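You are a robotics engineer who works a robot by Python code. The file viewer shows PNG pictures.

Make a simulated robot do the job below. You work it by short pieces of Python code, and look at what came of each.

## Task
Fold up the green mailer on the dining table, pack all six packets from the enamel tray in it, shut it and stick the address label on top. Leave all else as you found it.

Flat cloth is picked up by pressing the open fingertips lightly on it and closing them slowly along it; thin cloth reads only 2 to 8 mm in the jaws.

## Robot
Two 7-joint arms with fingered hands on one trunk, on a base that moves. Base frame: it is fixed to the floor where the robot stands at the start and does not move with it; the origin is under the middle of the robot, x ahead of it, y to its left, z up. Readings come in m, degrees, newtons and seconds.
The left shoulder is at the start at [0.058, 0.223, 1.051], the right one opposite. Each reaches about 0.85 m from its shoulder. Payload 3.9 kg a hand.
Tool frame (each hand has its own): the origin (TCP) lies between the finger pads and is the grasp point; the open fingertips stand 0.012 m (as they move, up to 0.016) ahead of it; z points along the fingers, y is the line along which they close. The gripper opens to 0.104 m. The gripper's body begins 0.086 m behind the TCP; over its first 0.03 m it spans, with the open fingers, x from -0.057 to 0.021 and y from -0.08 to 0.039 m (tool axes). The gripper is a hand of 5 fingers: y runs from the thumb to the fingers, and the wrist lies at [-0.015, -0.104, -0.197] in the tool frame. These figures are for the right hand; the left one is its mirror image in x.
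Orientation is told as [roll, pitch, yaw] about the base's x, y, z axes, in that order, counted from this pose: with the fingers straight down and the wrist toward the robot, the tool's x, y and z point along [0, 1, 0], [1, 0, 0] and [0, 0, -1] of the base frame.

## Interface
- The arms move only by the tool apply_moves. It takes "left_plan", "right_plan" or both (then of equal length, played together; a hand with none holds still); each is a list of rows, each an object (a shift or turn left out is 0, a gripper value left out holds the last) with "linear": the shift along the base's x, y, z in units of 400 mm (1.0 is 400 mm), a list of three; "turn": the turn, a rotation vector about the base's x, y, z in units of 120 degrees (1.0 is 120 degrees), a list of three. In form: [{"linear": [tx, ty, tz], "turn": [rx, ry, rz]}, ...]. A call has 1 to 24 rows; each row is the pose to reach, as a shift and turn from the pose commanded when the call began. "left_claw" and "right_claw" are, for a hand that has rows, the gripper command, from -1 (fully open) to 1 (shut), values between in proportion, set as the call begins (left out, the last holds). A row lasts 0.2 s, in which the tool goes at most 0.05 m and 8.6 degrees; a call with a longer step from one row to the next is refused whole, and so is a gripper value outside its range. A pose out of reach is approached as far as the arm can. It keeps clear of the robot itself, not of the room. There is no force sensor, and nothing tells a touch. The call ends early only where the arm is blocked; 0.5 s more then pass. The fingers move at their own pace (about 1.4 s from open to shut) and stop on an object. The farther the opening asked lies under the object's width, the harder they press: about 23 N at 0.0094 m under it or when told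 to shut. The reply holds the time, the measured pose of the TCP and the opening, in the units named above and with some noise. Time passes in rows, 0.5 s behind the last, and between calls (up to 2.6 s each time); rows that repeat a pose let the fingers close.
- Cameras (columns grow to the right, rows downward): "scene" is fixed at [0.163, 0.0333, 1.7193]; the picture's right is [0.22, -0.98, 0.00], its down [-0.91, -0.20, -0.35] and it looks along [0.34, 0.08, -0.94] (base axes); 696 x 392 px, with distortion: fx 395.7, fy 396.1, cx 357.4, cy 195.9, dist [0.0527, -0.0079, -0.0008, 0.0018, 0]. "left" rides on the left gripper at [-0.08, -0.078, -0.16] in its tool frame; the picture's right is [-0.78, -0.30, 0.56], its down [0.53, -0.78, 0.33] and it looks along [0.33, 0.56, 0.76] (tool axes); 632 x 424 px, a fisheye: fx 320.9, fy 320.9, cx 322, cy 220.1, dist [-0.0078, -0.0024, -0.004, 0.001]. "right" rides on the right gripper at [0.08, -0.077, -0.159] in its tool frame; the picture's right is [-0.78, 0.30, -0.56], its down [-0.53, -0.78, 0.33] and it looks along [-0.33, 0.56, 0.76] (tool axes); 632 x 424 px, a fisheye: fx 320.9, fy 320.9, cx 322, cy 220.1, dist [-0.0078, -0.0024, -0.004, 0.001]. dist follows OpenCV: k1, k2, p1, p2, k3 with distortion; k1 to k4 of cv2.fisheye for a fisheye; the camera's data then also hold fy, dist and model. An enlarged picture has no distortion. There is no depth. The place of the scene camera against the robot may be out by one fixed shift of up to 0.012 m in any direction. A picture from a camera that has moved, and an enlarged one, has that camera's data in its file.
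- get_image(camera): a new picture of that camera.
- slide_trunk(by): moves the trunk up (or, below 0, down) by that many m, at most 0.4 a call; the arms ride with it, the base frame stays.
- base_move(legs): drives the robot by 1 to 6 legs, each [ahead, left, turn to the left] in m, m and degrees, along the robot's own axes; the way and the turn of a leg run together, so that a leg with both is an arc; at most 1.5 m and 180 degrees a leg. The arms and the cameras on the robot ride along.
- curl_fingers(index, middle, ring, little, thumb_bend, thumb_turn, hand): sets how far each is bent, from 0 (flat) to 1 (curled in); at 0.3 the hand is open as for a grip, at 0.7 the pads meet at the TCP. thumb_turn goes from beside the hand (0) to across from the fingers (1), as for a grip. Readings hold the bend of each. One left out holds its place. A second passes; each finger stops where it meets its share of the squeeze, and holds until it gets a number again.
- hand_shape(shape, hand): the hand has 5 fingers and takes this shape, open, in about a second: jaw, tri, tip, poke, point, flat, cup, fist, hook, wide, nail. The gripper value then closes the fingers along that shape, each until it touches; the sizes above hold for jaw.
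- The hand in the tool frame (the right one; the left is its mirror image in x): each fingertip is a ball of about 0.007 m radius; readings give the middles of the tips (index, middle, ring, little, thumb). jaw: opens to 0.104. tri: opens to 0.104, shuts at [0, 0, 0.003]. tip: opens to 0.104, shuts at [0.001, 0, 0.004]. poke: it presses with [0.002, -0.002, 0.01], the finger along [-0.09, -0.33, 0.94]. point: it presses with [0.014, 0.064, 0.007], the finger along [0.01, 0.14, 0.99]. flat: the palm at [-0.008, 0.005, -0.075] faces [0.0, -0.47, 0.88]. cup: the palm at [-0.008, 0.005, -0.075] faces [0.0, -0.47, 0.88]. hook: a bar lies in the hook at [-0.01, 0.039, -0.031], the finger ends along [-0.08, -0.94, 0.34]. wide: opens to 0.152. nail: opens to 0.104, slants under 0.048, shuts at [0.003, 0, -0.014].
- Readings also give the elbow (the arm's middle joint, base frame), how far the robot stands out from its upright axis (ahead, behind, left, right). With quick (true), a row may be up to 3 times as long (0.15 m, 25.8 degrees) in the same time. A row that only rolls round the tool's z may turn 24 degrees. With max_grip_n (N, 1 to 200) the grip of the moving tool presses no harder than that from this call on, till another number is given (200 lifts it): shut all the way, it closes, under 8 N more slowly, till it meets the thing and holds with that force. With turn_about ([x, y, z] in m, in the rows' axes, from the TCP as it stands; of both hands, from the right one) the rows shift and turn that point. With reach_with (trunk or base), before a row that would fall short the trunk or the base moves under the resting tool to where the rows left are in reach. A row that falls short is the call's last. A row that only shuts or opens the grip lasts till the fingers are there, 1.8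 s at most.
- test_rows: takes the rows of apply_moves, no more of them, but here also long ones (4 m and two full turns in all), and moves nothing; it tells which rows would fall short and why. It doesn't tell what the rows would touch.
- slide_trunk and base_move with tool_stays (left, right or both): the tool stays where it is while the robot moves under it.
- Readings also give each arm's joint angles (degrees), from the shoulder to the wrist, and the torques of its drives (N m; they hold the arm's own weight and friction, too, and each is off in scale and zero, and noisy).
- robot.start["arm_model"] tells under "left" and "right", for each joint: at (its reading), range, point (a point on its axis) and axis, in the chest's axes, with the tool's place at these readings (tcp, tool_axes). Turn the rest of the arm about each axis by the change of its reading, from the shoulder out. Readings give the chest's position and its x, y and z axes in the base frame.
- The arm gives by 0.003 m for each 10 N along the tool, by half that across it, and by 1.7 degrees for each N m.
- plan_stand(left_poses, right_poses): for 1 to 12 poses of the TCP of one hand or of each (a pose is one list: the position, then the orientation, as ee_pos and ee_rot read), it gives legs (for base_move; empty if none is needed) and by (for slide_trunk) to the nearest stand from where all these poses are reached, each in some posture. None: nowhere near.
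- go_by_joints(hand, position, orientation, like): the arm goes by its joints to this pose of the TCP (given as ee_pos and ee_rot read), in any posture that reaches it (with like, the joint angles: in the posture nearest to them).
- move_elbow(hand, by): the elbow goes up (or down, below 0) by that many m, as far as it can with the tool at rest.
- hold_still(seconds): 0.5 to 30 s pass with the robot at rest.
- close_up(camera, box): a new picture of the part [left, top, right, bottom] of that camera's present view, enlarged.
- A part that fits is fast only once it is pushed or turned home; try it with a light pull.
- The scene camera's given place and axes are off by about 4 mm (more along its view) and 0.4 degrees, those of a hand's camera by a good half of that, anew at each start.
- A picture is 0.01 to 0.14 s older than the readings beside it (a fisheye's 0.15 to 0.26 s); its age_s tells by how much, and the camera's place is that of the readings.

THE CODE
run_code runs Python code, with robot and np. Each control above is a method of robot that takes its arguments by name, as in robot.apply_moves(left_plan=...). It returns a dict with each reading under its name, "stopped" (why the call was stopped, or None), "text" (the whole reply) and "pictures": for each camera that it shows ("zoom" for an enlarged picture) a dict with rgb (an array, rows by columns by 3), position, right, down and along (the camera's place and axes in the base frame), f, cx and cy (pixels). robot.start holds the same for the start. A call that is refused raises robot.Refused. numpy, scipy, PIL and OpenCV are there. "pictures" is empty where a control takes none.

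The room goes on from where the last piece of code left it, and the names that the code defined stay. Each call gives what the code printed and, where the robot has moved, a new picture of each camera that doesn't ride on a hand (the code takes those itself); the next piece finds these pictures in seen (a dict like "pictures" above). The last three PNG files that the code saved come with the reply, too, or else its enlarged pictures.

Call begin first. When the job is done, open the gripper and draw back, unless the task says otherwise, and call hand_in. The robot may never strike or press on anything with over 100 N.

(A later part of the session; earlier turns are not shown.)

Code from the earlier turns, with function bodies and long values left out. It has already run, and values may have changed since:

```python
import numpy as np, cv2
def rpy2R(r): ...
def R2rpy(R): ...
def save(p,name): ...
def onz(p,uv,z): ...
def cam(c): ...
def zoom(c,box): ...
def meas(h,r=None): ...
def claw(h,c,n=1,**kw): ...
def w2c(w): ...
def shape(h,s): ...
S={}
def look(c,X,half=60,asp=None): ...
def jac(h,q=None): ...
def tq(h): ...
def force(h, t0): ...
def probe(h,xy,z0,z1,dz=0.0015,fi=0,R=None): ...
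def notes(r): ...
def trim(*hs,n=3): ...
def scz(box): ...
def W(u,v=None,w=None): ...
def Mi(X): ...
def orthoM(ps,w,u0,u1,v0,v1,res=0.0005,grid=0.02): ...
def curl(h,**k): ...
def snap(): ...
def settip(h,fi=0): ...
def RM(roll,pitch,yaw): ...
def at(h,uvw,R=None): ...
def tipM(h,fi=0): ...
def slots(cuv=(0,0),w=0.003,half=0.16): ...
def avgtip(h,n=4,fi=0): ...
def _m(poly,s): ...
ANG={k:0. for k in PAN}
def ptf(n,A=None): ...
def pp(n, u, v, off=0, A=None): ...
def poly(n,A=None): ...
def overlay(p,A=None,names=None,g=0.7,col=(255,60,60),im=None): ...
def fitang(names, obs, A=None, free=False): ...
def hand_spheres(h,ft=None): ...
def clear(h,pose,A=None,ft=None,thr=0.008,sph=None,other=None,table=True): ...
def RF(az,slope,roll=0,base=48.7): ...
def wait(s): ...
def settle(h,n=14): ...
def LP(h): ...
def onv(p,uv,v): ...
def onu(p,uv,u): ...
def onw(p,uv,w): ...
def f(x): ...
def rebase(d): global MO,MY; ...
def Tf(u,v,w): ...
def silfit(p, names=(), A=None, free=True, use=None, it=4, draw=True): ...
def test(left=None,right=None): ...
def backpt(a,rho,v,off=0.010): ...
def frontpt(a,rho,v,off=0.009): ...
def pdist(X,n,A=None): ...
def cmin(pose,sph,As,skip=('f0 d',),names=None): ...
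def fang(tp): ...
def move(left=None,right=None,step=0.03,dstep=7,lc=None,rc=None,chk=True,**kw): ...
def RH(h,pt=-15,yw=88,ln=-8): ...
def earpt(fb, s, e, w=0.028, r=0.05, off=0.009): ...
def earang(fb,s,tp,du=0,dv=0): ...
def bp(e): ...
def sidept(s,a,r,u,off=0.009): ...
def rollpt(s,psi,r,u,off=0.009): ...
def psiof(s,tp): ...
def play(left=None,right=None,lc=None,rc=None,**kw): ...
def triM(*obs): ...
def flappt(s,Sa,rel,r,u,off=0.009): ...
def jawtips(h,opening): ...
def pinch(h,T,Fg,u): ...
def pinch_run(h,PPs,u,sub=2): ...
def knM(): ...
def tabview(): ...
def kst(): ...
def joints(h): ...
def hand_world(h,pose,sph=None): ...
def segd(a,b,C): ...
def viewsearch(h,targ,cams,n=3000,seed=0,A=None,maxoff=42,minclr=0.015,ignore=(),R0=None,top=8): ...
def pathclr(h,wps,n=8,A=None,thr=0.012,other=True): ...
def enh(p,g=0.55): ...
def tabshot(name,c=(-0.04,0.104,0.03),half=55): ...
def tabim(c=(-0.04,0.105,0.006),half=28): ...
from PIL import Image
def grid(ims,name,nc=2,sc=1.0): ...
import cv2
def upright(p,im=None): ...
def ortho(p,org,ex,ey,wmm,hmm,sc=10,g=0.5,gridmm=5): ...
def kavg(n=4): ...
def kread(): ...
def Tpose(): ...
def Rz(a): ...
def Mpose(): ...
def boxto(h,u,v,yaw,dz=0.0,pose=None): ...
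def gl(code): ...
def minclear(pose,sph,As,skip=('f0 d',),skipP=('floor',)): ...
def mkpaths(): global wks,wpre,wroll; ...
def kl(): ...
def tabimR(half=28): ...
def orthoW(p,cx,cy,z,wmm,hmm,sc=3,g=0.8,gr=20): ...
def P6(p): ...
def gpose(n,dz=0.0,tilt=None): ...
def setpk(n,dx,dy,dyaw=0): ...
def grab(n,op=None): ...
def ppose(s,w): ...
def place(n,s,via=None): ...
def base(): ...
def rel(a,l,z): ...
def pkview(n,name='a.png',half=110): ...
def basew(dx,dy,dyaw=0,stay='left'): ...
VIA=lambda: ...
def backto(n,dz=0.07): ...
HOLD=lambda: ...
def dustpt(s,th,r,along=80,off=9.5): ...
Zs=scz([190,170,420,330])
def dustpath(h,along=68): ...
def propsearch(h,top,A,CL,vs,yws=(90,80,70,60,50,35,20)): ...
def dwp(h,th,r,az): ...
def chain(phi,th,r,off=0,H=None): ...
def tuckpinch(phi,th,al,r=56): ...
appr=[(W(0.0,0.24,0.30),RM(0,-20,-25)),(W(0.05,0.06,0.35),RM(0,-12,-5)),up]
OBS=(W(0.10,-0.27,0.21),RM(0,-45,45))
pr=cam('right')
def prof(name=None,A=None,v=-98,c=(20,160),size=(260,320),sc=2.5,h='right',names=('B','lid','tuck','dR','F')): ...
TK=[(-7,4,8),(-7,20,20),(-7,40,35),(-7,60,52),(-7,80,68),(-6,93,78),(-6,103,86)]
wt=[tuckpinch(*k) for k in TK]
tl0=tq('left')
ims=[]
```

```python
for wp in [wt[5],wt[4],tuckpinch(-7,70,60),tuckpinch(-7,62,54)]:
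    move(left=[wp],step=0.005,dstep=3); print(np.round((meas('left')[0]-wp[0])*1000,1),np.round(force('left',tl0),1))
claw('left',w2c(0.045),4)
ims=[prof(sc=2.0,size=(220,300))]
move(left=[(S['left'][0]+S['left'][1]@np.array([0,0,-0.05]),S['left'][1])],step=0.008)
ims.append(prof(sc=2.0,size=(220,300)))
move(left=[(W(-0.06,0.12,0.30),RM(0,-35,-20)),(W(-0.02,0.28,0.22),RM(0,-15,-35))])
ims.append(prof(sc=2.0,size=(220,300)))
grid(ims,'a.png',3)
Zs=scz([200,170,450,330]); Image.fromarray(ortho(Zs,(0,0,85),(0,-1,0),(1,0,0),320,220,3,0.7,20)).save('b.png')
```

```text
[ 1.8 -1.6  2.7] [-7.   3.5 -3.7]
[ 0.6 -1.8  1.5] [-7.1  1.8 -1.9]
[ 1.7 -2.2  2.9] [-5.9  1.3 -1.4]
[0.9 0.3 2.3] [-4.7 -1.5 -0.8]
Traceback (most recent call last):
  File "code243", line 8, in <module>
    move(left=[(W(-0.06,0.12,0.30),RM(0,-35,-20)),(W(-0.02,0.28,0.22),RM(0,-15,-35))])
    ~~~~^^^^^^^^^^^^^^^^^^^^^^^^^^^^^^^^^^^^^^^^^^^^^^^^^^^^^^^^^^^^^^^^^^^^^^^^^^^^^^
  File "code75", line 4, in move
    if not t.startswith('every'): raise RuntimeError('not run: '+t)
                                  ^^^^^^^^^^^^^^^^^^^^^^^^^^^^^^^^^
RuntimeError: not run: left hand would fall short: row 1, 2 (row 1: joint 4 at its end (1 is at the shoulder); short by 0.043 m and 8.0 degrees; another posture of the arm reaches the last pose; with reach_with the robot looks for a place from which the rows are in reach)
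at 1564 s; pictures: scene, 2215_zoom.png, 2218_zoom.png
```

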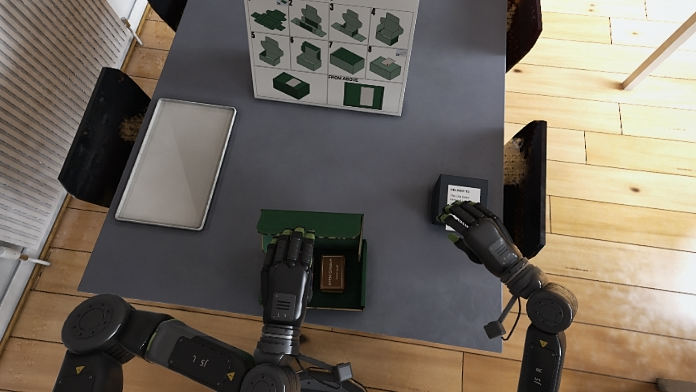

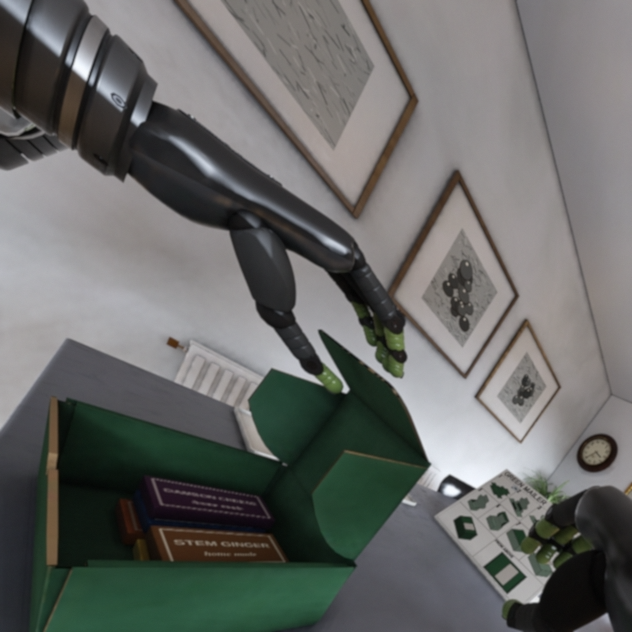

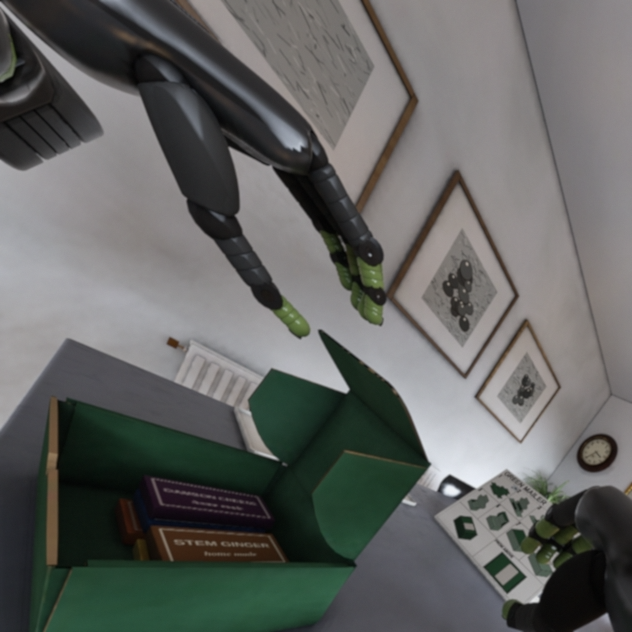

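```python
wl=[(W(0.03,0.06,0.33),RM(0,-20,-5)),(W(0.08,0.22,0.30),RM(0,-10,-15))]
print(test(left=wl)); move(left=wl)
prof('a.png',sc=2.5,size=(240,300))
Zs=scz([200,170,450,330]); Image.fromarray(ortho(Zs,(0,0,85),(0,-1,0),(1,0,0),320,240,3,0.7,20)).save('b.png')
```

```text
every row is in reach
at 1567 s; pictures: scene, a.png, b.png
```

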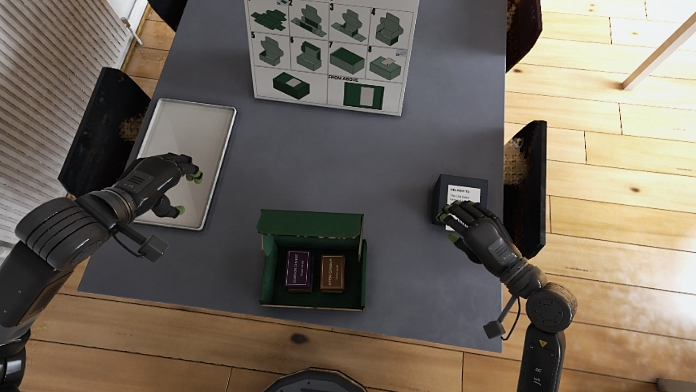

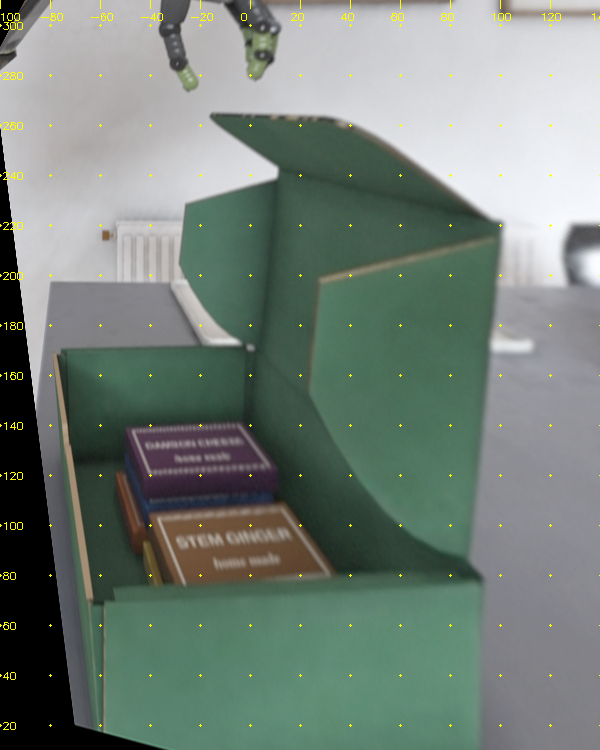

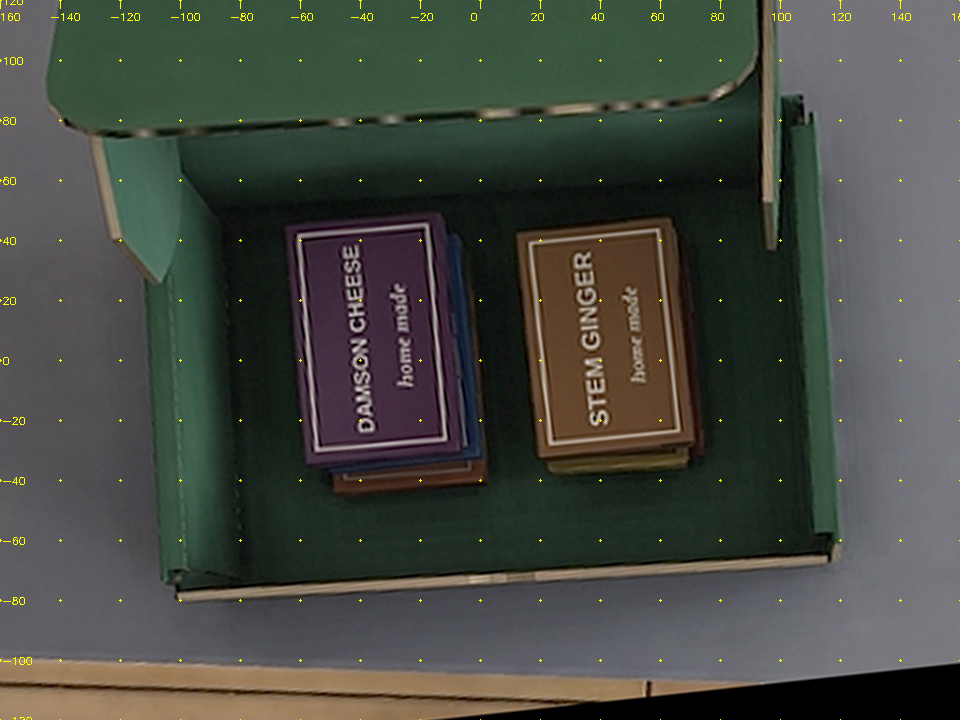

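```python
rebase({'du':4.5,'dv':-2.5,'dyaw':3.35})
ANG.update(tuck=60,lid=-1,F=85)
HH=np.array([77.0,84.5])
def lidpt(phi,r2,off=8.5,H=None):
    H=HH if H is None else H; a=np.radians(phi)
    return H+(138-r2)*np.array([-np.sin(a),np.cos(a)])+off*np.array([np.cos(a),np.sin(a)])
def jawpose(Fg,pitch,op,v=-0.005):
    R_=RM(0,pitch,0); tip=np.array([0,op/2+0.0074,0.0038])
    return (W(Fg[0]/1000,v,Fg[1]/1000)-R_@tip,R_),op
def vpose(phi,th,r1=45,r2=30,gT=0,gF=0,v=-0.005):
    T=chain(phi,th,r1,8.5+gT); Fg=lidpt(phi,r2,8.5+gF); dd=Fg-T
    return jawpose(Fg,-np.degrees(np.arctan2(dd[1],dd[0])),np.linalg.norm(dd)/1000-0.0148,v)
PH1=[(-6,60,jawpose(lidpt(-6,14,22),12,0.1)),(-6,60,jawpose(lidpt(-6,14),12,0.1)),(10,60,jawpose(lidpt(10,18),14,0.1)),(26,60,jawpose(lidpt(26,23),16,0.1)),(42,60,jawpose(lidpt(42,27),18,0.09))]
PH2=[(42,60,vpose(42,60,gT=6)),(42,60,vpose(42,60)),(43,75,vpose(43,75)),(45,90,vpose(45,90)),(48,103,vpose(48,103)),(55,103,vpose(55,103)),(62,103,vpose(62,103)),(68,101,vpose(68,101))]
for phi,th,(wp,op) in PH1+PH2:
    print(phi,th,np.round(Mi(wp[0])*1000),round(R2rpy(wp[1])[1]),round(op,3),'tip',np.round(chain(phi,th,74)),clear('left',wp,A=dict(ANG,lid=phi+5,tuck=th),ft=jawtips('left',op),thr=0.01))
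w0=PH1[0][2][0]
appr=[(W(0.07,0.10,0.33),RM(0,5,0)),(w0[0]+np.array([0,0,0.10]),w0[1])]
print(test(left=appr+[p[2][0] for p in PH1+PH2]))
```

```text
MO in table frame [-84.4 -11.7  -1. ] yaw 5.05
-6 60 [ 56.  -5. 221.] 12 0.1 tip [ 32. 265.] lid/f0 d:9 tuck/f0 d:9 tuck/th m:9 lid/f0 m:10 tuck/f0 m:10
-6 60 [ 43.  -5. 223.] 12 0.1 tip [ 32. 265.] lid/f0 d:-4 tuck/f0 d:-4 lid/f1 d:-2 lid/f2 d:-1 tuck/f2 d:-1 tuck/f0 m:1 tuck/f1 d:1 lid/f0 m:2 lid/f3 d:2 tuck/f3 d:2 lid/f2 m:5 tuck/f2 m:5 lid/f1 m:8 tuck/f1 m:8
10 60 [ 10.  -5. 222.] 14 0.1 tip [-17. 246.] lid/f0 d:-2 lid/f1 d:-1 tuck/f0 d:0 lid/f2 d:1 lid/f0 m:3 tuck/f0 m:3 tuck/f2 d:4 lid/f3 d:5 tuck/f3 d:5 tuck/f1 d:6 lid/f2 m:8 tuck/f2 m:8
26 60 [-20.  -5. 211.] 16 0.1 tip [-57. 214.] lid/f0 d:0 lid/f1 d:0 lid/f2 d:3 tuck/f0 d:7 lid/f0 m:9 tuck/f0 m:9
42 60 [-40.  -5. 192.] 18 0.09 tip [-88. 172.] lid/f0 d:1 lid/f1 d:1 lid/f2 d:4
42 60 [-25.  -5. 185.] 16 0.062 tip [-88. 172.] lid/f0 d:0 lid/f1 d:1 lid/f2 d:4 tuck/th d:9
42 60 [-24.  -5. 182.] 12 0.059 tip [-88. 172.] lid/f0 d:0 lid/f1 d:1 tuck/th d:3 lid/f2 d:4
43 75 [-26.  -5. 174.] 2 0.056 tip [-82. 151.] lid/f0 d:0 lid/f1 d:1 tuck/th d:3 lid/f2 d:4
45 90 [-26.  -5. 165.] -9 0.051 tip [-73. 130.] lid/f0 d:0 lid/f1 d:1 tuck/th d:2 lid/f2 d:4
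48 103 [-28.  -5. 156.] -21 0.046 tip [-61. 112.] lid/f0 d:0 lid/f1 d:1 tuck/th d:2 lid/f2 d:4
55 103 [-35.  -5. 143.] -28 0.046 tip [-64.  95.] lid/f0 d:0 tuck/th d:1 lid/f1 d:2 lid/f2 d:4
62 103 [-42.  -5. 128.] -35 0.046 tip [-64.  78.] lid/f0 d:1 tuck/th d:1 lid/f1 d:2 lid/f2 d:4
68 101 [-46.  -5. 116.] -39 0.047 tip [-65.  64.] lid/f0 d:1 tuck/th d:1 lid/f1 d:2 lid/f2 d:5 F/th d:6
every row is in reach
at 1567 s; pictures: scene
```

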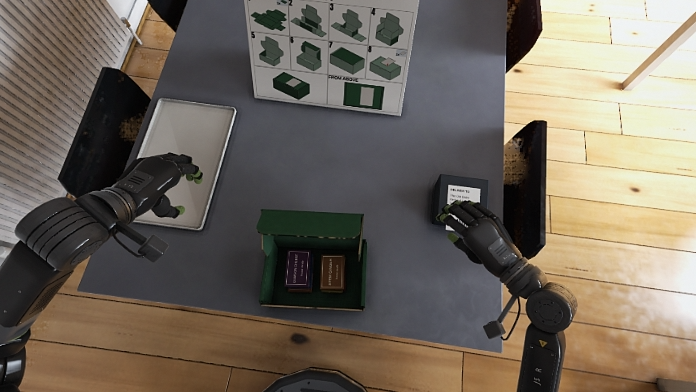

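```python
OBS=(W(0.06,-0.23,0.19),RM(0,-45,58))
move(left=appr,right=[OBS],lc=w2c(0.1)); trim('left'); print(Mi(cam('right')['position']))
move(left=[w0],step=0.01)
ims=[prof(sc=1.6,c=(0,160),size=(260,300))]
for phi,th,(wp,op) in PH1[1:]:
    move(left=[wp],lc=w2c(op),step=0.006,dstep=3)
    print(phi,tipM('left',0),np.round((meas('left')[0]-wp[0])*1000,1))
    if phi>0: ims.append(prof(sc=1.6,c=(0,160),size=(260,300)))
grid(ims,'a.png',2)
```

```text
[-0.0991 -0.3282  0.2468]
-6 [ 95.7  -9.8 208. ] [-0.4  1.3  1.2]
10 [ 65.6 -10.1 205.2] [1.2 1.1 0.3]
26 [ 34.6 -10.4 193.6] [0.6 0.6 1.2]
42 [  5.9 -11.3 172.4] [1.2 0.6 0.2]
at 1580 s; pictures: scene, a.png
```

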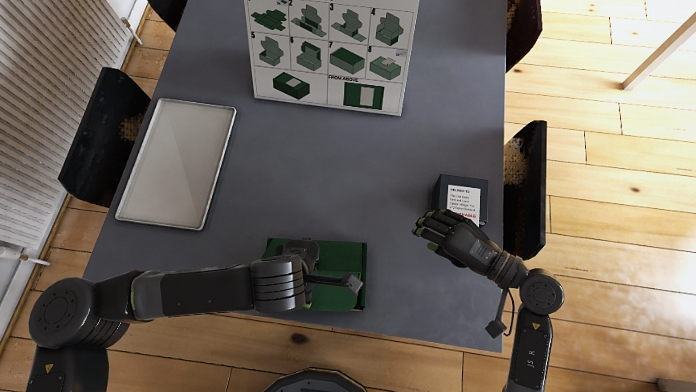

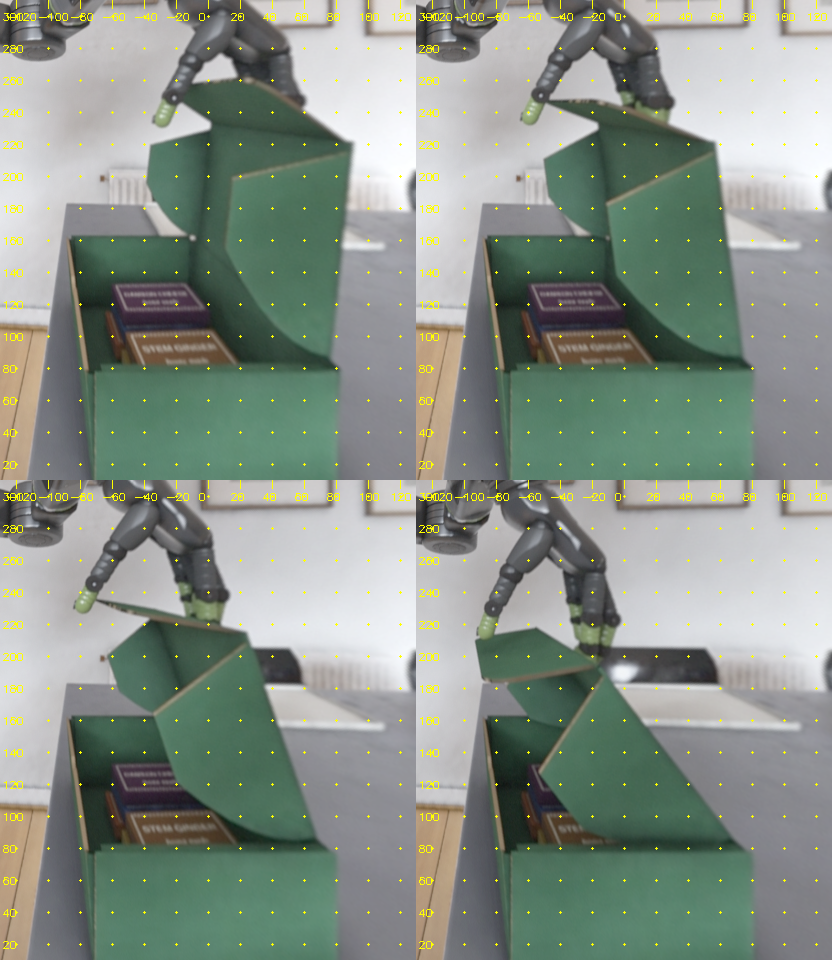

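```python
HH=np.array([65.5,85.0]); ANG.update(B=90)
def vgo(seq,n=3,pic=True):
    global VCUR
    ims=[]
    for k in seq:
        for s_ in np.linspace(0,1,n+1)[1:]:
            a=np.array(VCUR)*(1-s_)+np.array(k)*s_
            wp,op=vpose(a[0],a[1],r1=a[2],r2=a[3],gT=a[4]); move(left=[wp],lc=w2c(op),step=0.005,dstep=3)
        VCUR=k
        print(k,round(op,4),S['r']['left_width'],tipM('left',0),tipM('left',4),np.round((meas('left')[0]-wp[0])*1000,1))
        if pic: ims.append(prof(sc=2.4,c=(-10,130),size=(200,180)))
    return ims
wp,op=jawpose(lidpt(38.5,32),22,0.075); move(left=[wp],lc=w2c(op),step=0.003,dstep=2)
VCUR=(38.5,61,45,32,10); wp,op=vpose(38.5,61,45,32,10); move(left=[wp],lc=w2c(op),step=0.003,dstep=2)
ims=[prof(sc=2.4,c=(-10,130),size=(200,180))]
ims+=vgo([(39,63,45,32,0),(41,80,45,32,0),(44,95,45,32,0)],n=2)
grid(ims,'a.png',2); save(enh(cam('left'),0.7),'b.png')
```

```text
(39, 63, 45, 32, 0) 0.06 0.0911 [ 16.   -9.8 168.8] [-74.5  -4.7 192.2] [-1.2  0.9 -0. ]
(41, 80, 45, 32, 0) 0.0556 0.0753 [ 12.8  -9.2 170.7] [-72.6  -3.1 174.7] [0.1 1.5 1.1]
(44, 95, 45, 32, 0) 0.0505 0.0497 [  0.7  -8.7 167.9] [-62.5  -3.8 158.3] [1.3 2.3 1.1]
at 1589 s; pictures: scene, a.png, b.png
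```

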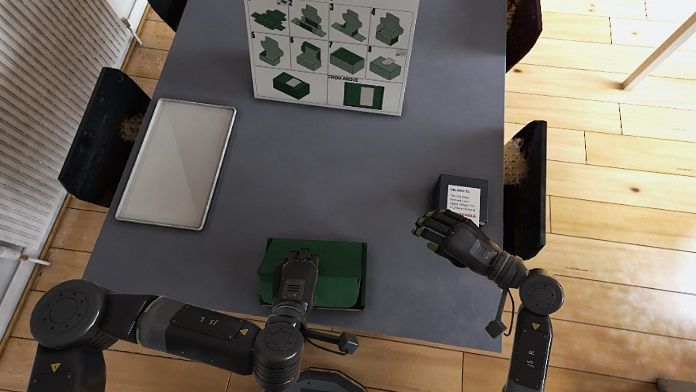

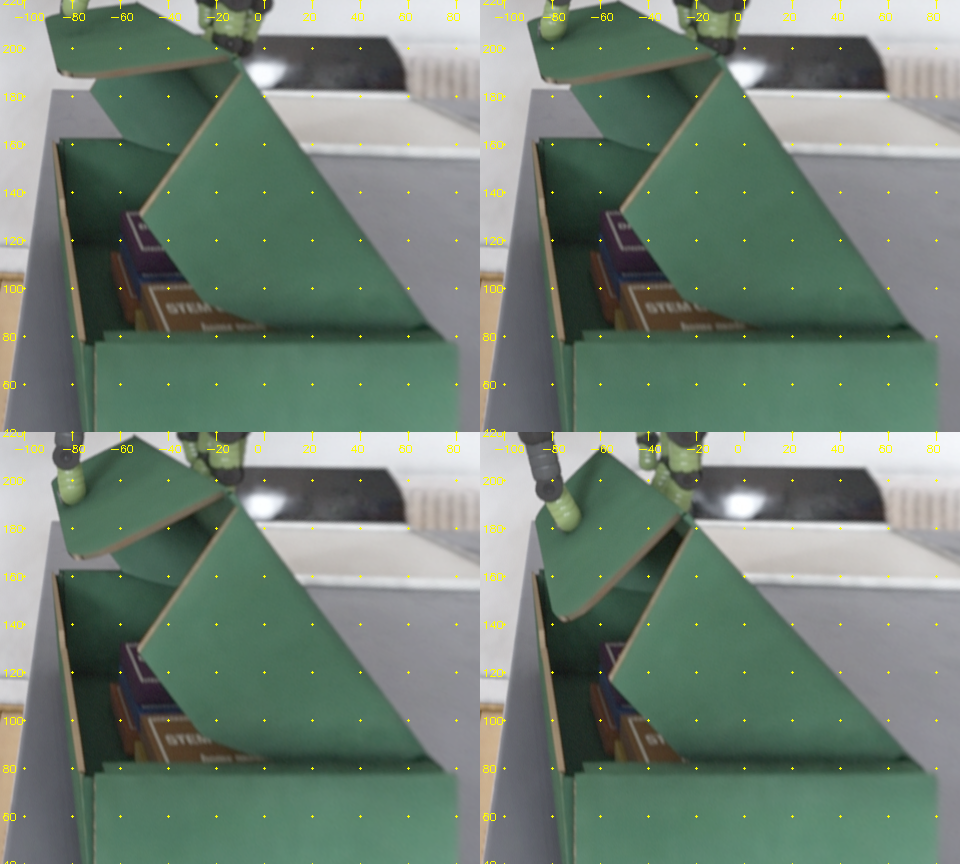

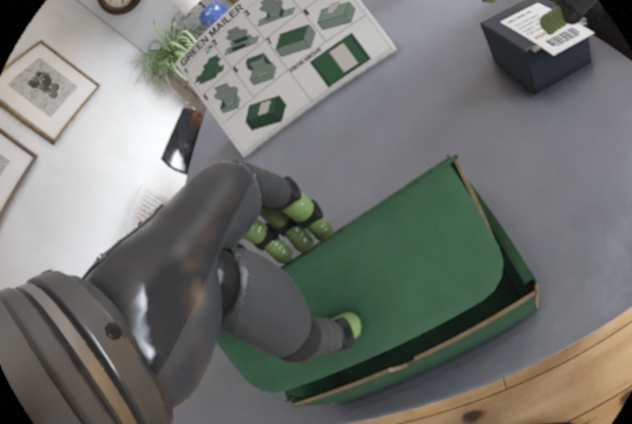

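```python
LASTOP=0.0505
def vgo(seq,n=1,pic=True):
    global VCUR,LASTOP
    ims=[]
    for k in seq:
        for s_ in np.linspace(0,1,n+1)[1:]:
            a=np.array(VCUR)*(1-s_)+np.array(k)*s_
            wp,op=vpose(a[0],a[1],r1=a[2],r2=a[3],gT=a[4])
            if abs(op-LASTOP)>=0.0033: LASTOP=op; move(left=[wp],lc=w2c(op),step=0.004,dstep=2)
            else: move(left=[wp],step=0.004,dstep=2)
        VCUR=k
        print(k,round(op,4),LASTOP,S['r']['left_width'],tipM('left',0),tipM('left',4),np.round((meas('left')[0]-wp[0])*1000,1))
        if pic: ims.append(prof(sc=2.8,c=(-10,125),size=(200,160)))
    return ims
ims=vgo([(47,106,45,32,0),(51,115,45,32,0)])
grid(ims,'a.png',2); save(enh(cam('left'),0.7),'b.png')
```

```text
(47, 106, 45, 32, 0) 0.046 0.046009420102035646 0.0462 [ -6.6 -10.4 164.8] [-62.6  -3.5 145.2] [-0.9  0.8  1.3]
(51, 115, 45, 32, 0) 0.042 0.041978381786022145 0.0417 [-11.7  -9.9 160.1] [-61.3  -4.6 133.2] [-1.7  0.1  1.8]
at 1592 s; pictures: scene, a.png, b.png
```

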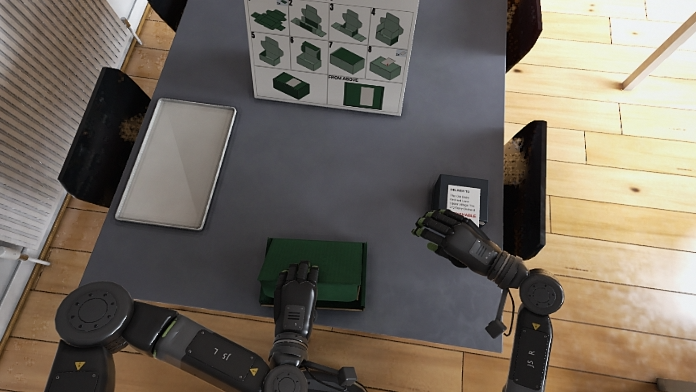

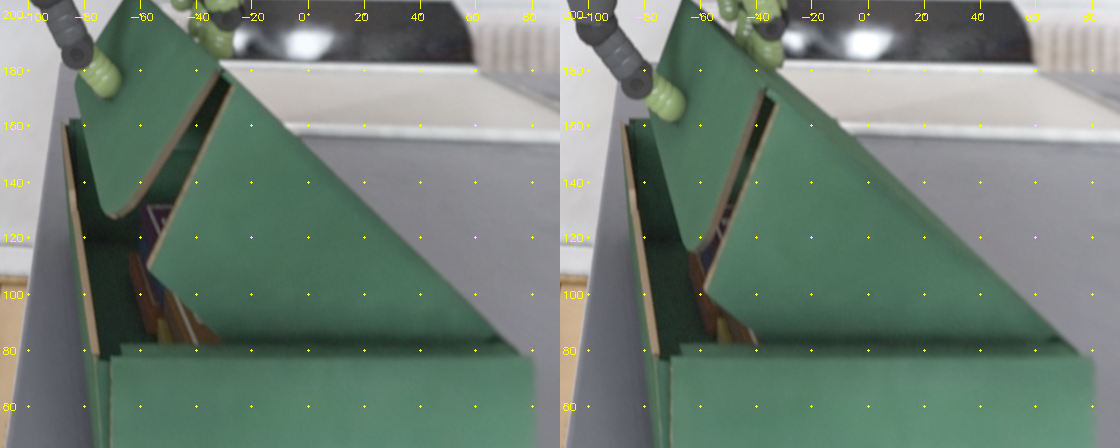

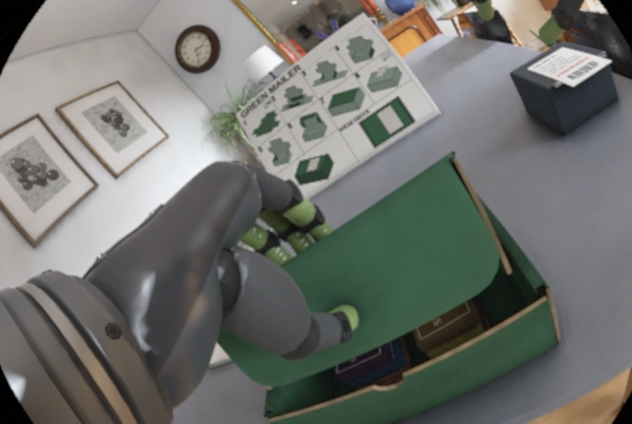

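```python
ims=vgo([(58,115,45,32,0),(64,115,45,32,0),(70,115,45,32,0)],n=1)
grid(ims,'a.png',2); save(enh(cam('left'),0.7),'b.png')
```

```text
(58, 115, 45, 32, 0) 0.042 0.041978381786022145 0.0452 [-18.5  -8.8 150.7] [-66.5  -3.1 118. ] [-0.5  1.8  1.3]
(64, 115, 45, 32, 0) 0.042 0.041978381786022145 0.0415 [-25.8  -9.2 140.8] [-67.6  -4.5 103. ] [-0.7  1.2  0.7]
(70, 115, 45, 32, 0) 0.042 0.041978381786022145 0.0419 [-30.8  -9.1 133.5] [-68.8  -3.5  91. ] [-0.7  1.5  3.4]
at 1596 s; pictures: scene, a.png, b.png
```

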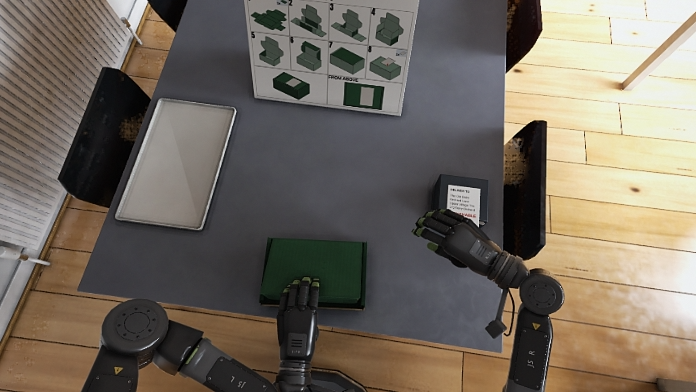

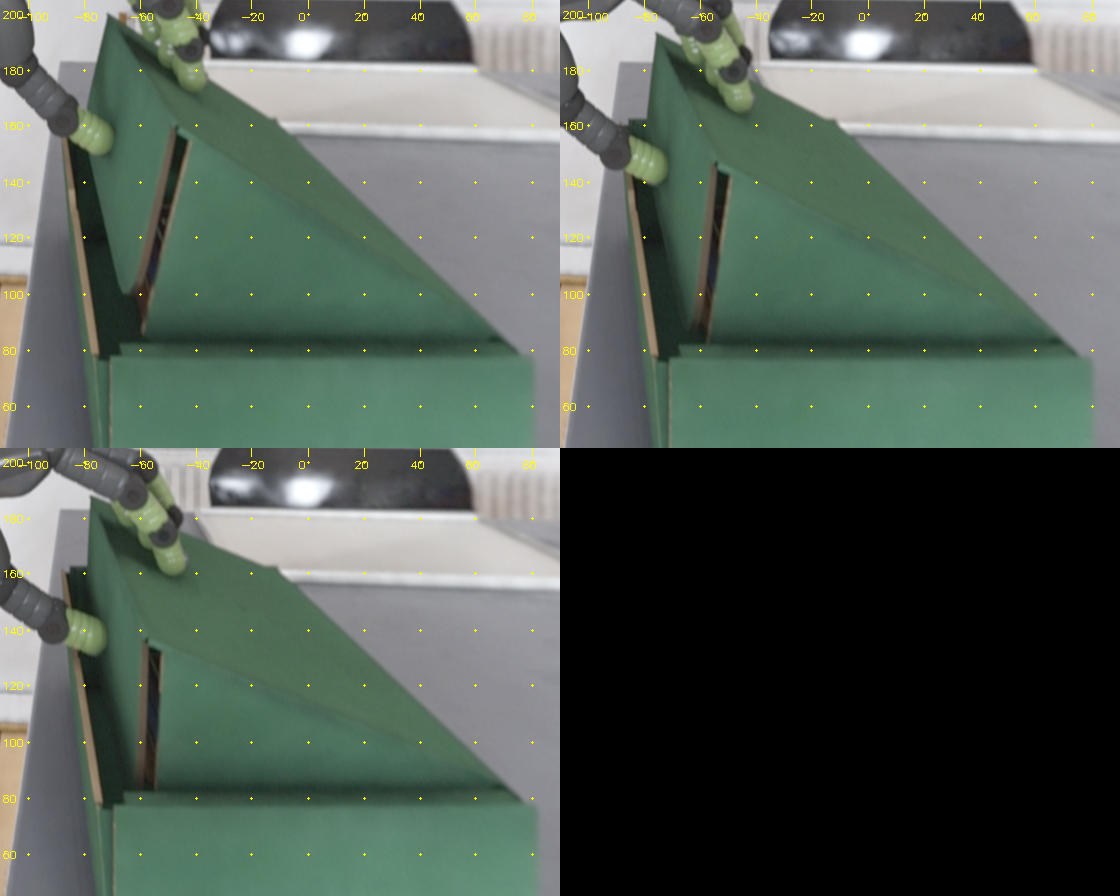

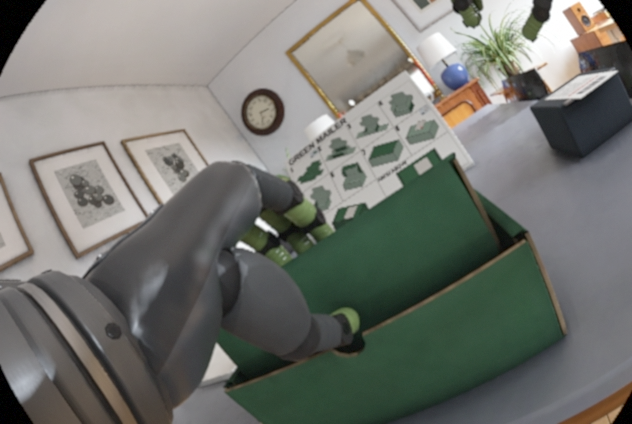

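```python
ims=[]
op=LASTOP
move(left=[jawpose(lidpt(70,32),p_,op)[0] for p_ in (-38,-28,-18)],step=0.004,dstep=2.5)
print(tipM('left',0),tipM('left',4)); ims.append(prof(sc=2.8,c=(-10,110),size=(200,130)))
for phi,p_ in [(77,-4),(84,10),(89,18)]:
    wp,_=jawpose(lidpt(phi,30),p_,op)
    move(left=[wp],step=0.004,dstep=2.5)
    print(phi,tipM('left',0),tipM('left',4),np.round((meas('left')[0]-wp[0])*1000,1)); ims.append(prof(sc=2.8,c=(-10,110),size=(200,130)))
grid(ims,'a.png',2); save(enh(cam('left'),0.7),'b.png')
```

```text
[-32.   -9.9 128.6] [-86.   -4.3 113.9]
77 [-37.2 -11.  117.9] [-93.2  -5.4 116.4] [1.1 0.3 0.9]
84 [-40.1  -8.  105.6] [-96.5  -3.2 117.2] [-0.5  2.1  0.8]
89 [-45.3  -9.9  96.2] [-96.3  -4.7 115.7] [-1.   0.6  1. ]
at 1604 s; pictures: scene, a.png, b.png
```

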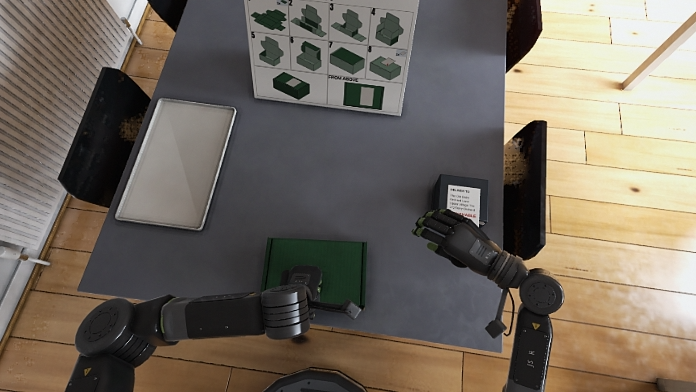

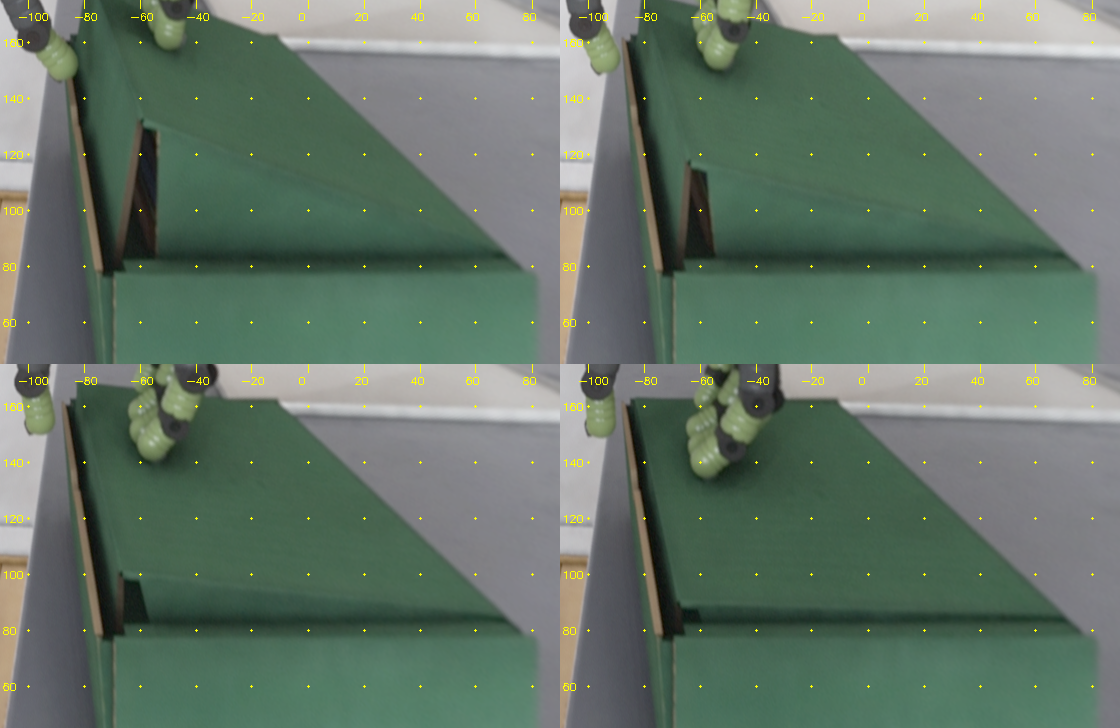

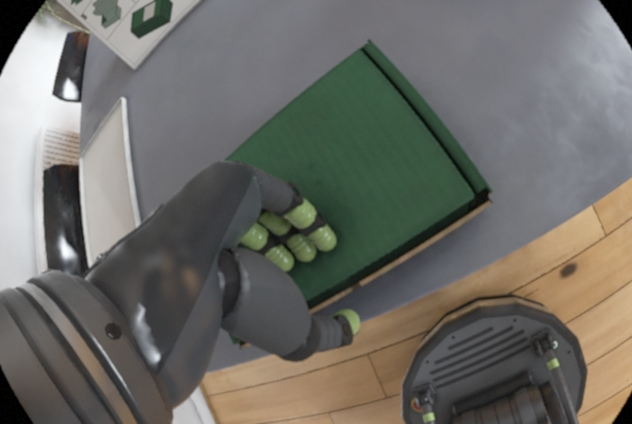

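```python
ims=[]
tl0=tq('left')
for phi in (91,93):
    wp,_=jawpose(lidpt(phi,30),18,op); move(left=[wp],step=0.002)
    print(phi,tipM('left',0),np.round((meas('left')[0]-wp[0])*1000,1),np.round(force('left',tl0),1)); ims.append(prof(sc=2.8,c=(-10,110),size=(200,130)))
wait(2)
move(left=[(wp[0]+np.array([0,0,0.02]),wp[1])],step=0.002); ims.append(prof(sc=2.8,c=(-10,110),size=(200,130)))
move(left=[(wp[0]+np.array([0,0,0.06]),wp[1])],step=0.01); wait(3); ims.append(prof(sc=2.8,c=(-10,110),size=(200,130)))
grid(ims,'a.png',2); save(enh(cam('left'),0.7),'b.png')
```

```text
91 [-44.3  -8.5  91.9] [-1.   1.7  0.5] [ 0.6 -1.   0.3]
93 [-43.8  -9.4  88.6] [-0.1  0.9  1. ] [ 0.3  0.3 -1. ]
at 1614 s; pictures: scene, a.png, b.png
```

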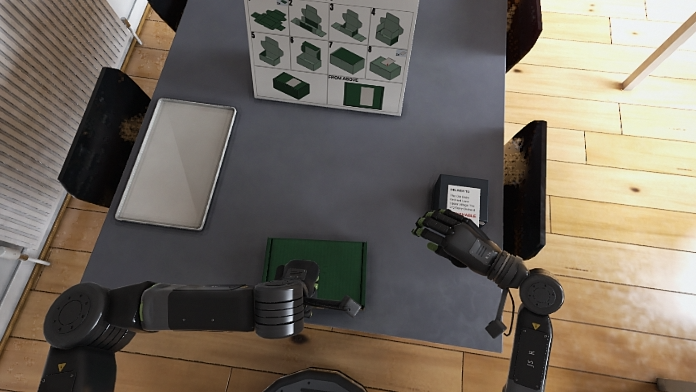

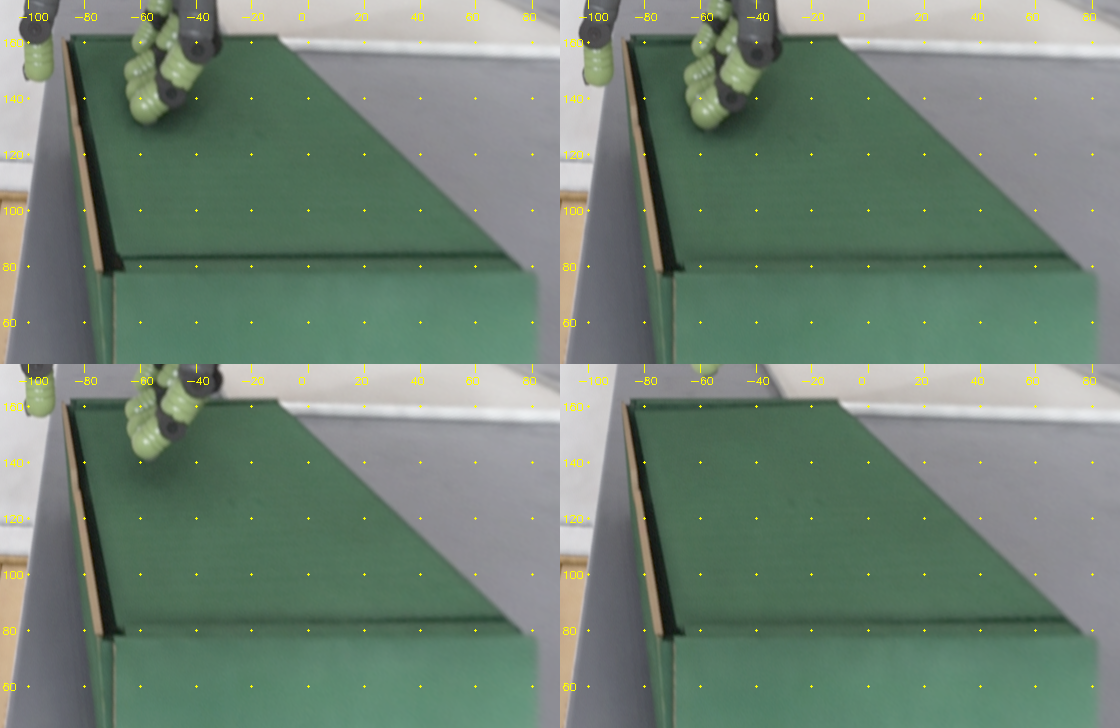

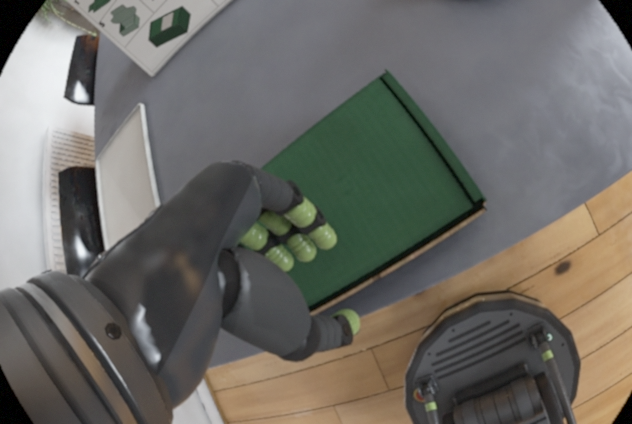

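```python
ANG.update(lid=92,tuck=89,B=90)
move(left=[(W(-0.03,0.12,0.19),RM(0,0,-15)),(W(-0.02,0.28,0.2),RM(0,-10,-30))],right=[(W(-0.10,-0.30,0.17),RM(0,-30,35))])
Zl=scz([415,165,505,245]); save(Zl,'a.png')
Zi=scz([255,40,415,120]); save(Zi,'b.png')
pr=cam('right'); save(enh(pr,0.7),'c.png')
```

```text
at 1617 s; pictures: scene, a.png, b.png, c.png
```

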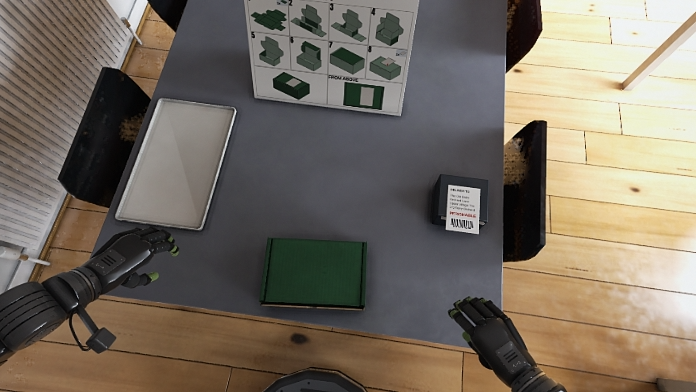

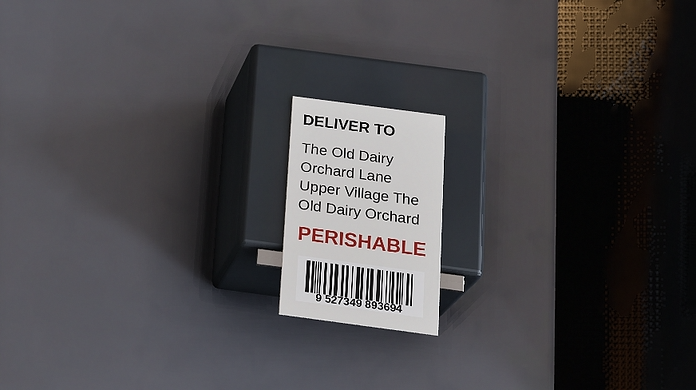

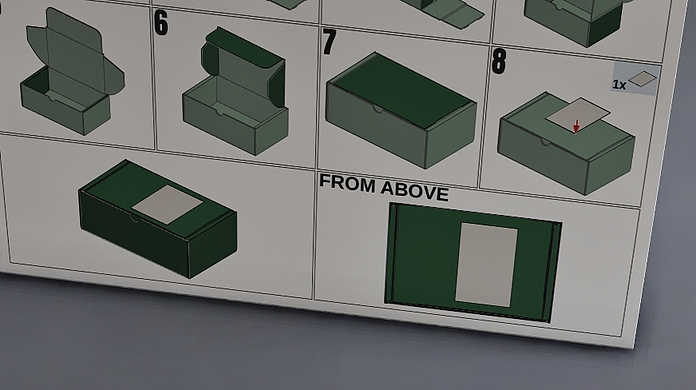

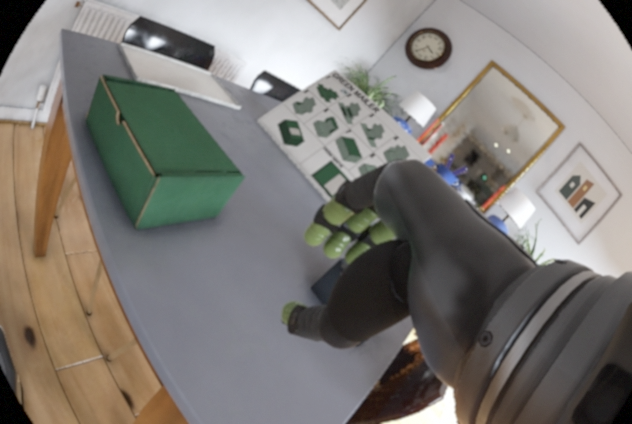

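```python
Zi=zoom('scene',[326,72,406,117]); save(Zi,'a.png')
Zj=zoom('scene',[262,64,342,109]); save(Zj,'b.png')
```

```text
at 1617 s; pictures: a.png, b.png
```

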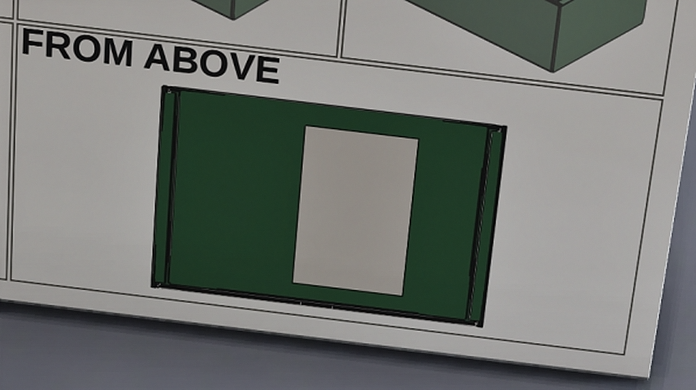

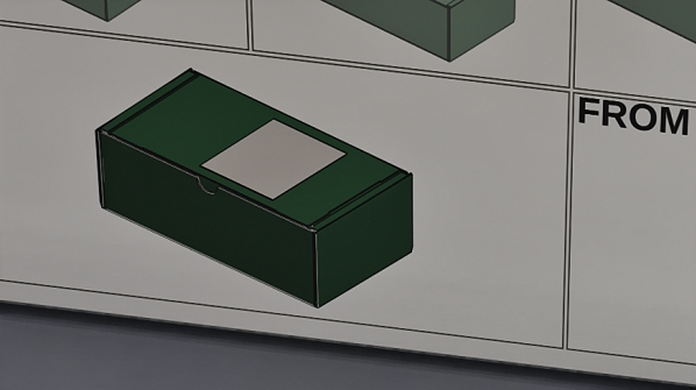

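```python
src=np.float32([[162,85.5],[507,126.5],[482.5,326.5],[151.5,286.5]]); dst=np.float32([[72,113],[72,-113],[-72,-113],[-72,113]])
Hm=cv2.getPerspectiveTransform(src,dst)
lab=cv2.perspectiveTransform(np.float32([[[305,125],[419,138.5],[402.5,296],[292.5,282]]]),Hm)[0]; print(lab,lab.mean(0))
print(joints('right'),base())
Lc=onz(Zl,(362,213),0.84); print(Lc)
VLb=(np.array([0.40,-0.26,0.90]),rpy2R([0,-35,5]))
print(test(right=[(np.array([0.33,-0.2,0.93]),rpy2R([0,-35,20])),VLb]))
```

```text
[[ 56.5752  17.9453]
 [ 56.6256 -57.0224]
 [-56.6499 -57.0416]
 [-56.1141  17.7367]] [  0.1092 -19.5955]
[ -6.9  45.1  25.4 123.9 -94.   59.6 150.6] [-0.1943  0.1004  6.3   ]
[ 0.511  -0.1409  0.84  ]
every row is in reach
at 1617 s; pictures: scene
```

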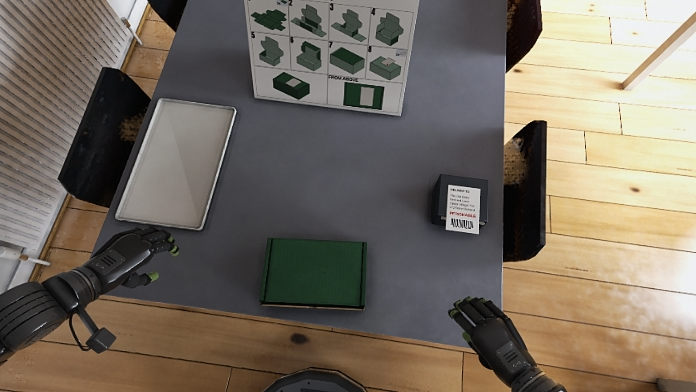

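```python
move(right=[(np.array([0.33,-0.2,0.93]),rpy2R([0,-35,20])),VLb]); trim('right')
pv=look('right',np.array([0.50,-0.14,0.83]),130); save(enh(pv,0.7),'a.png'); print(pv['position'])
save(enh(cam('right'),0.7),'b.png')
```

```text
[ 0.2364 -0.1935  0.987 ]
at 1621 s; pictures: scene, a.png, b.png
```

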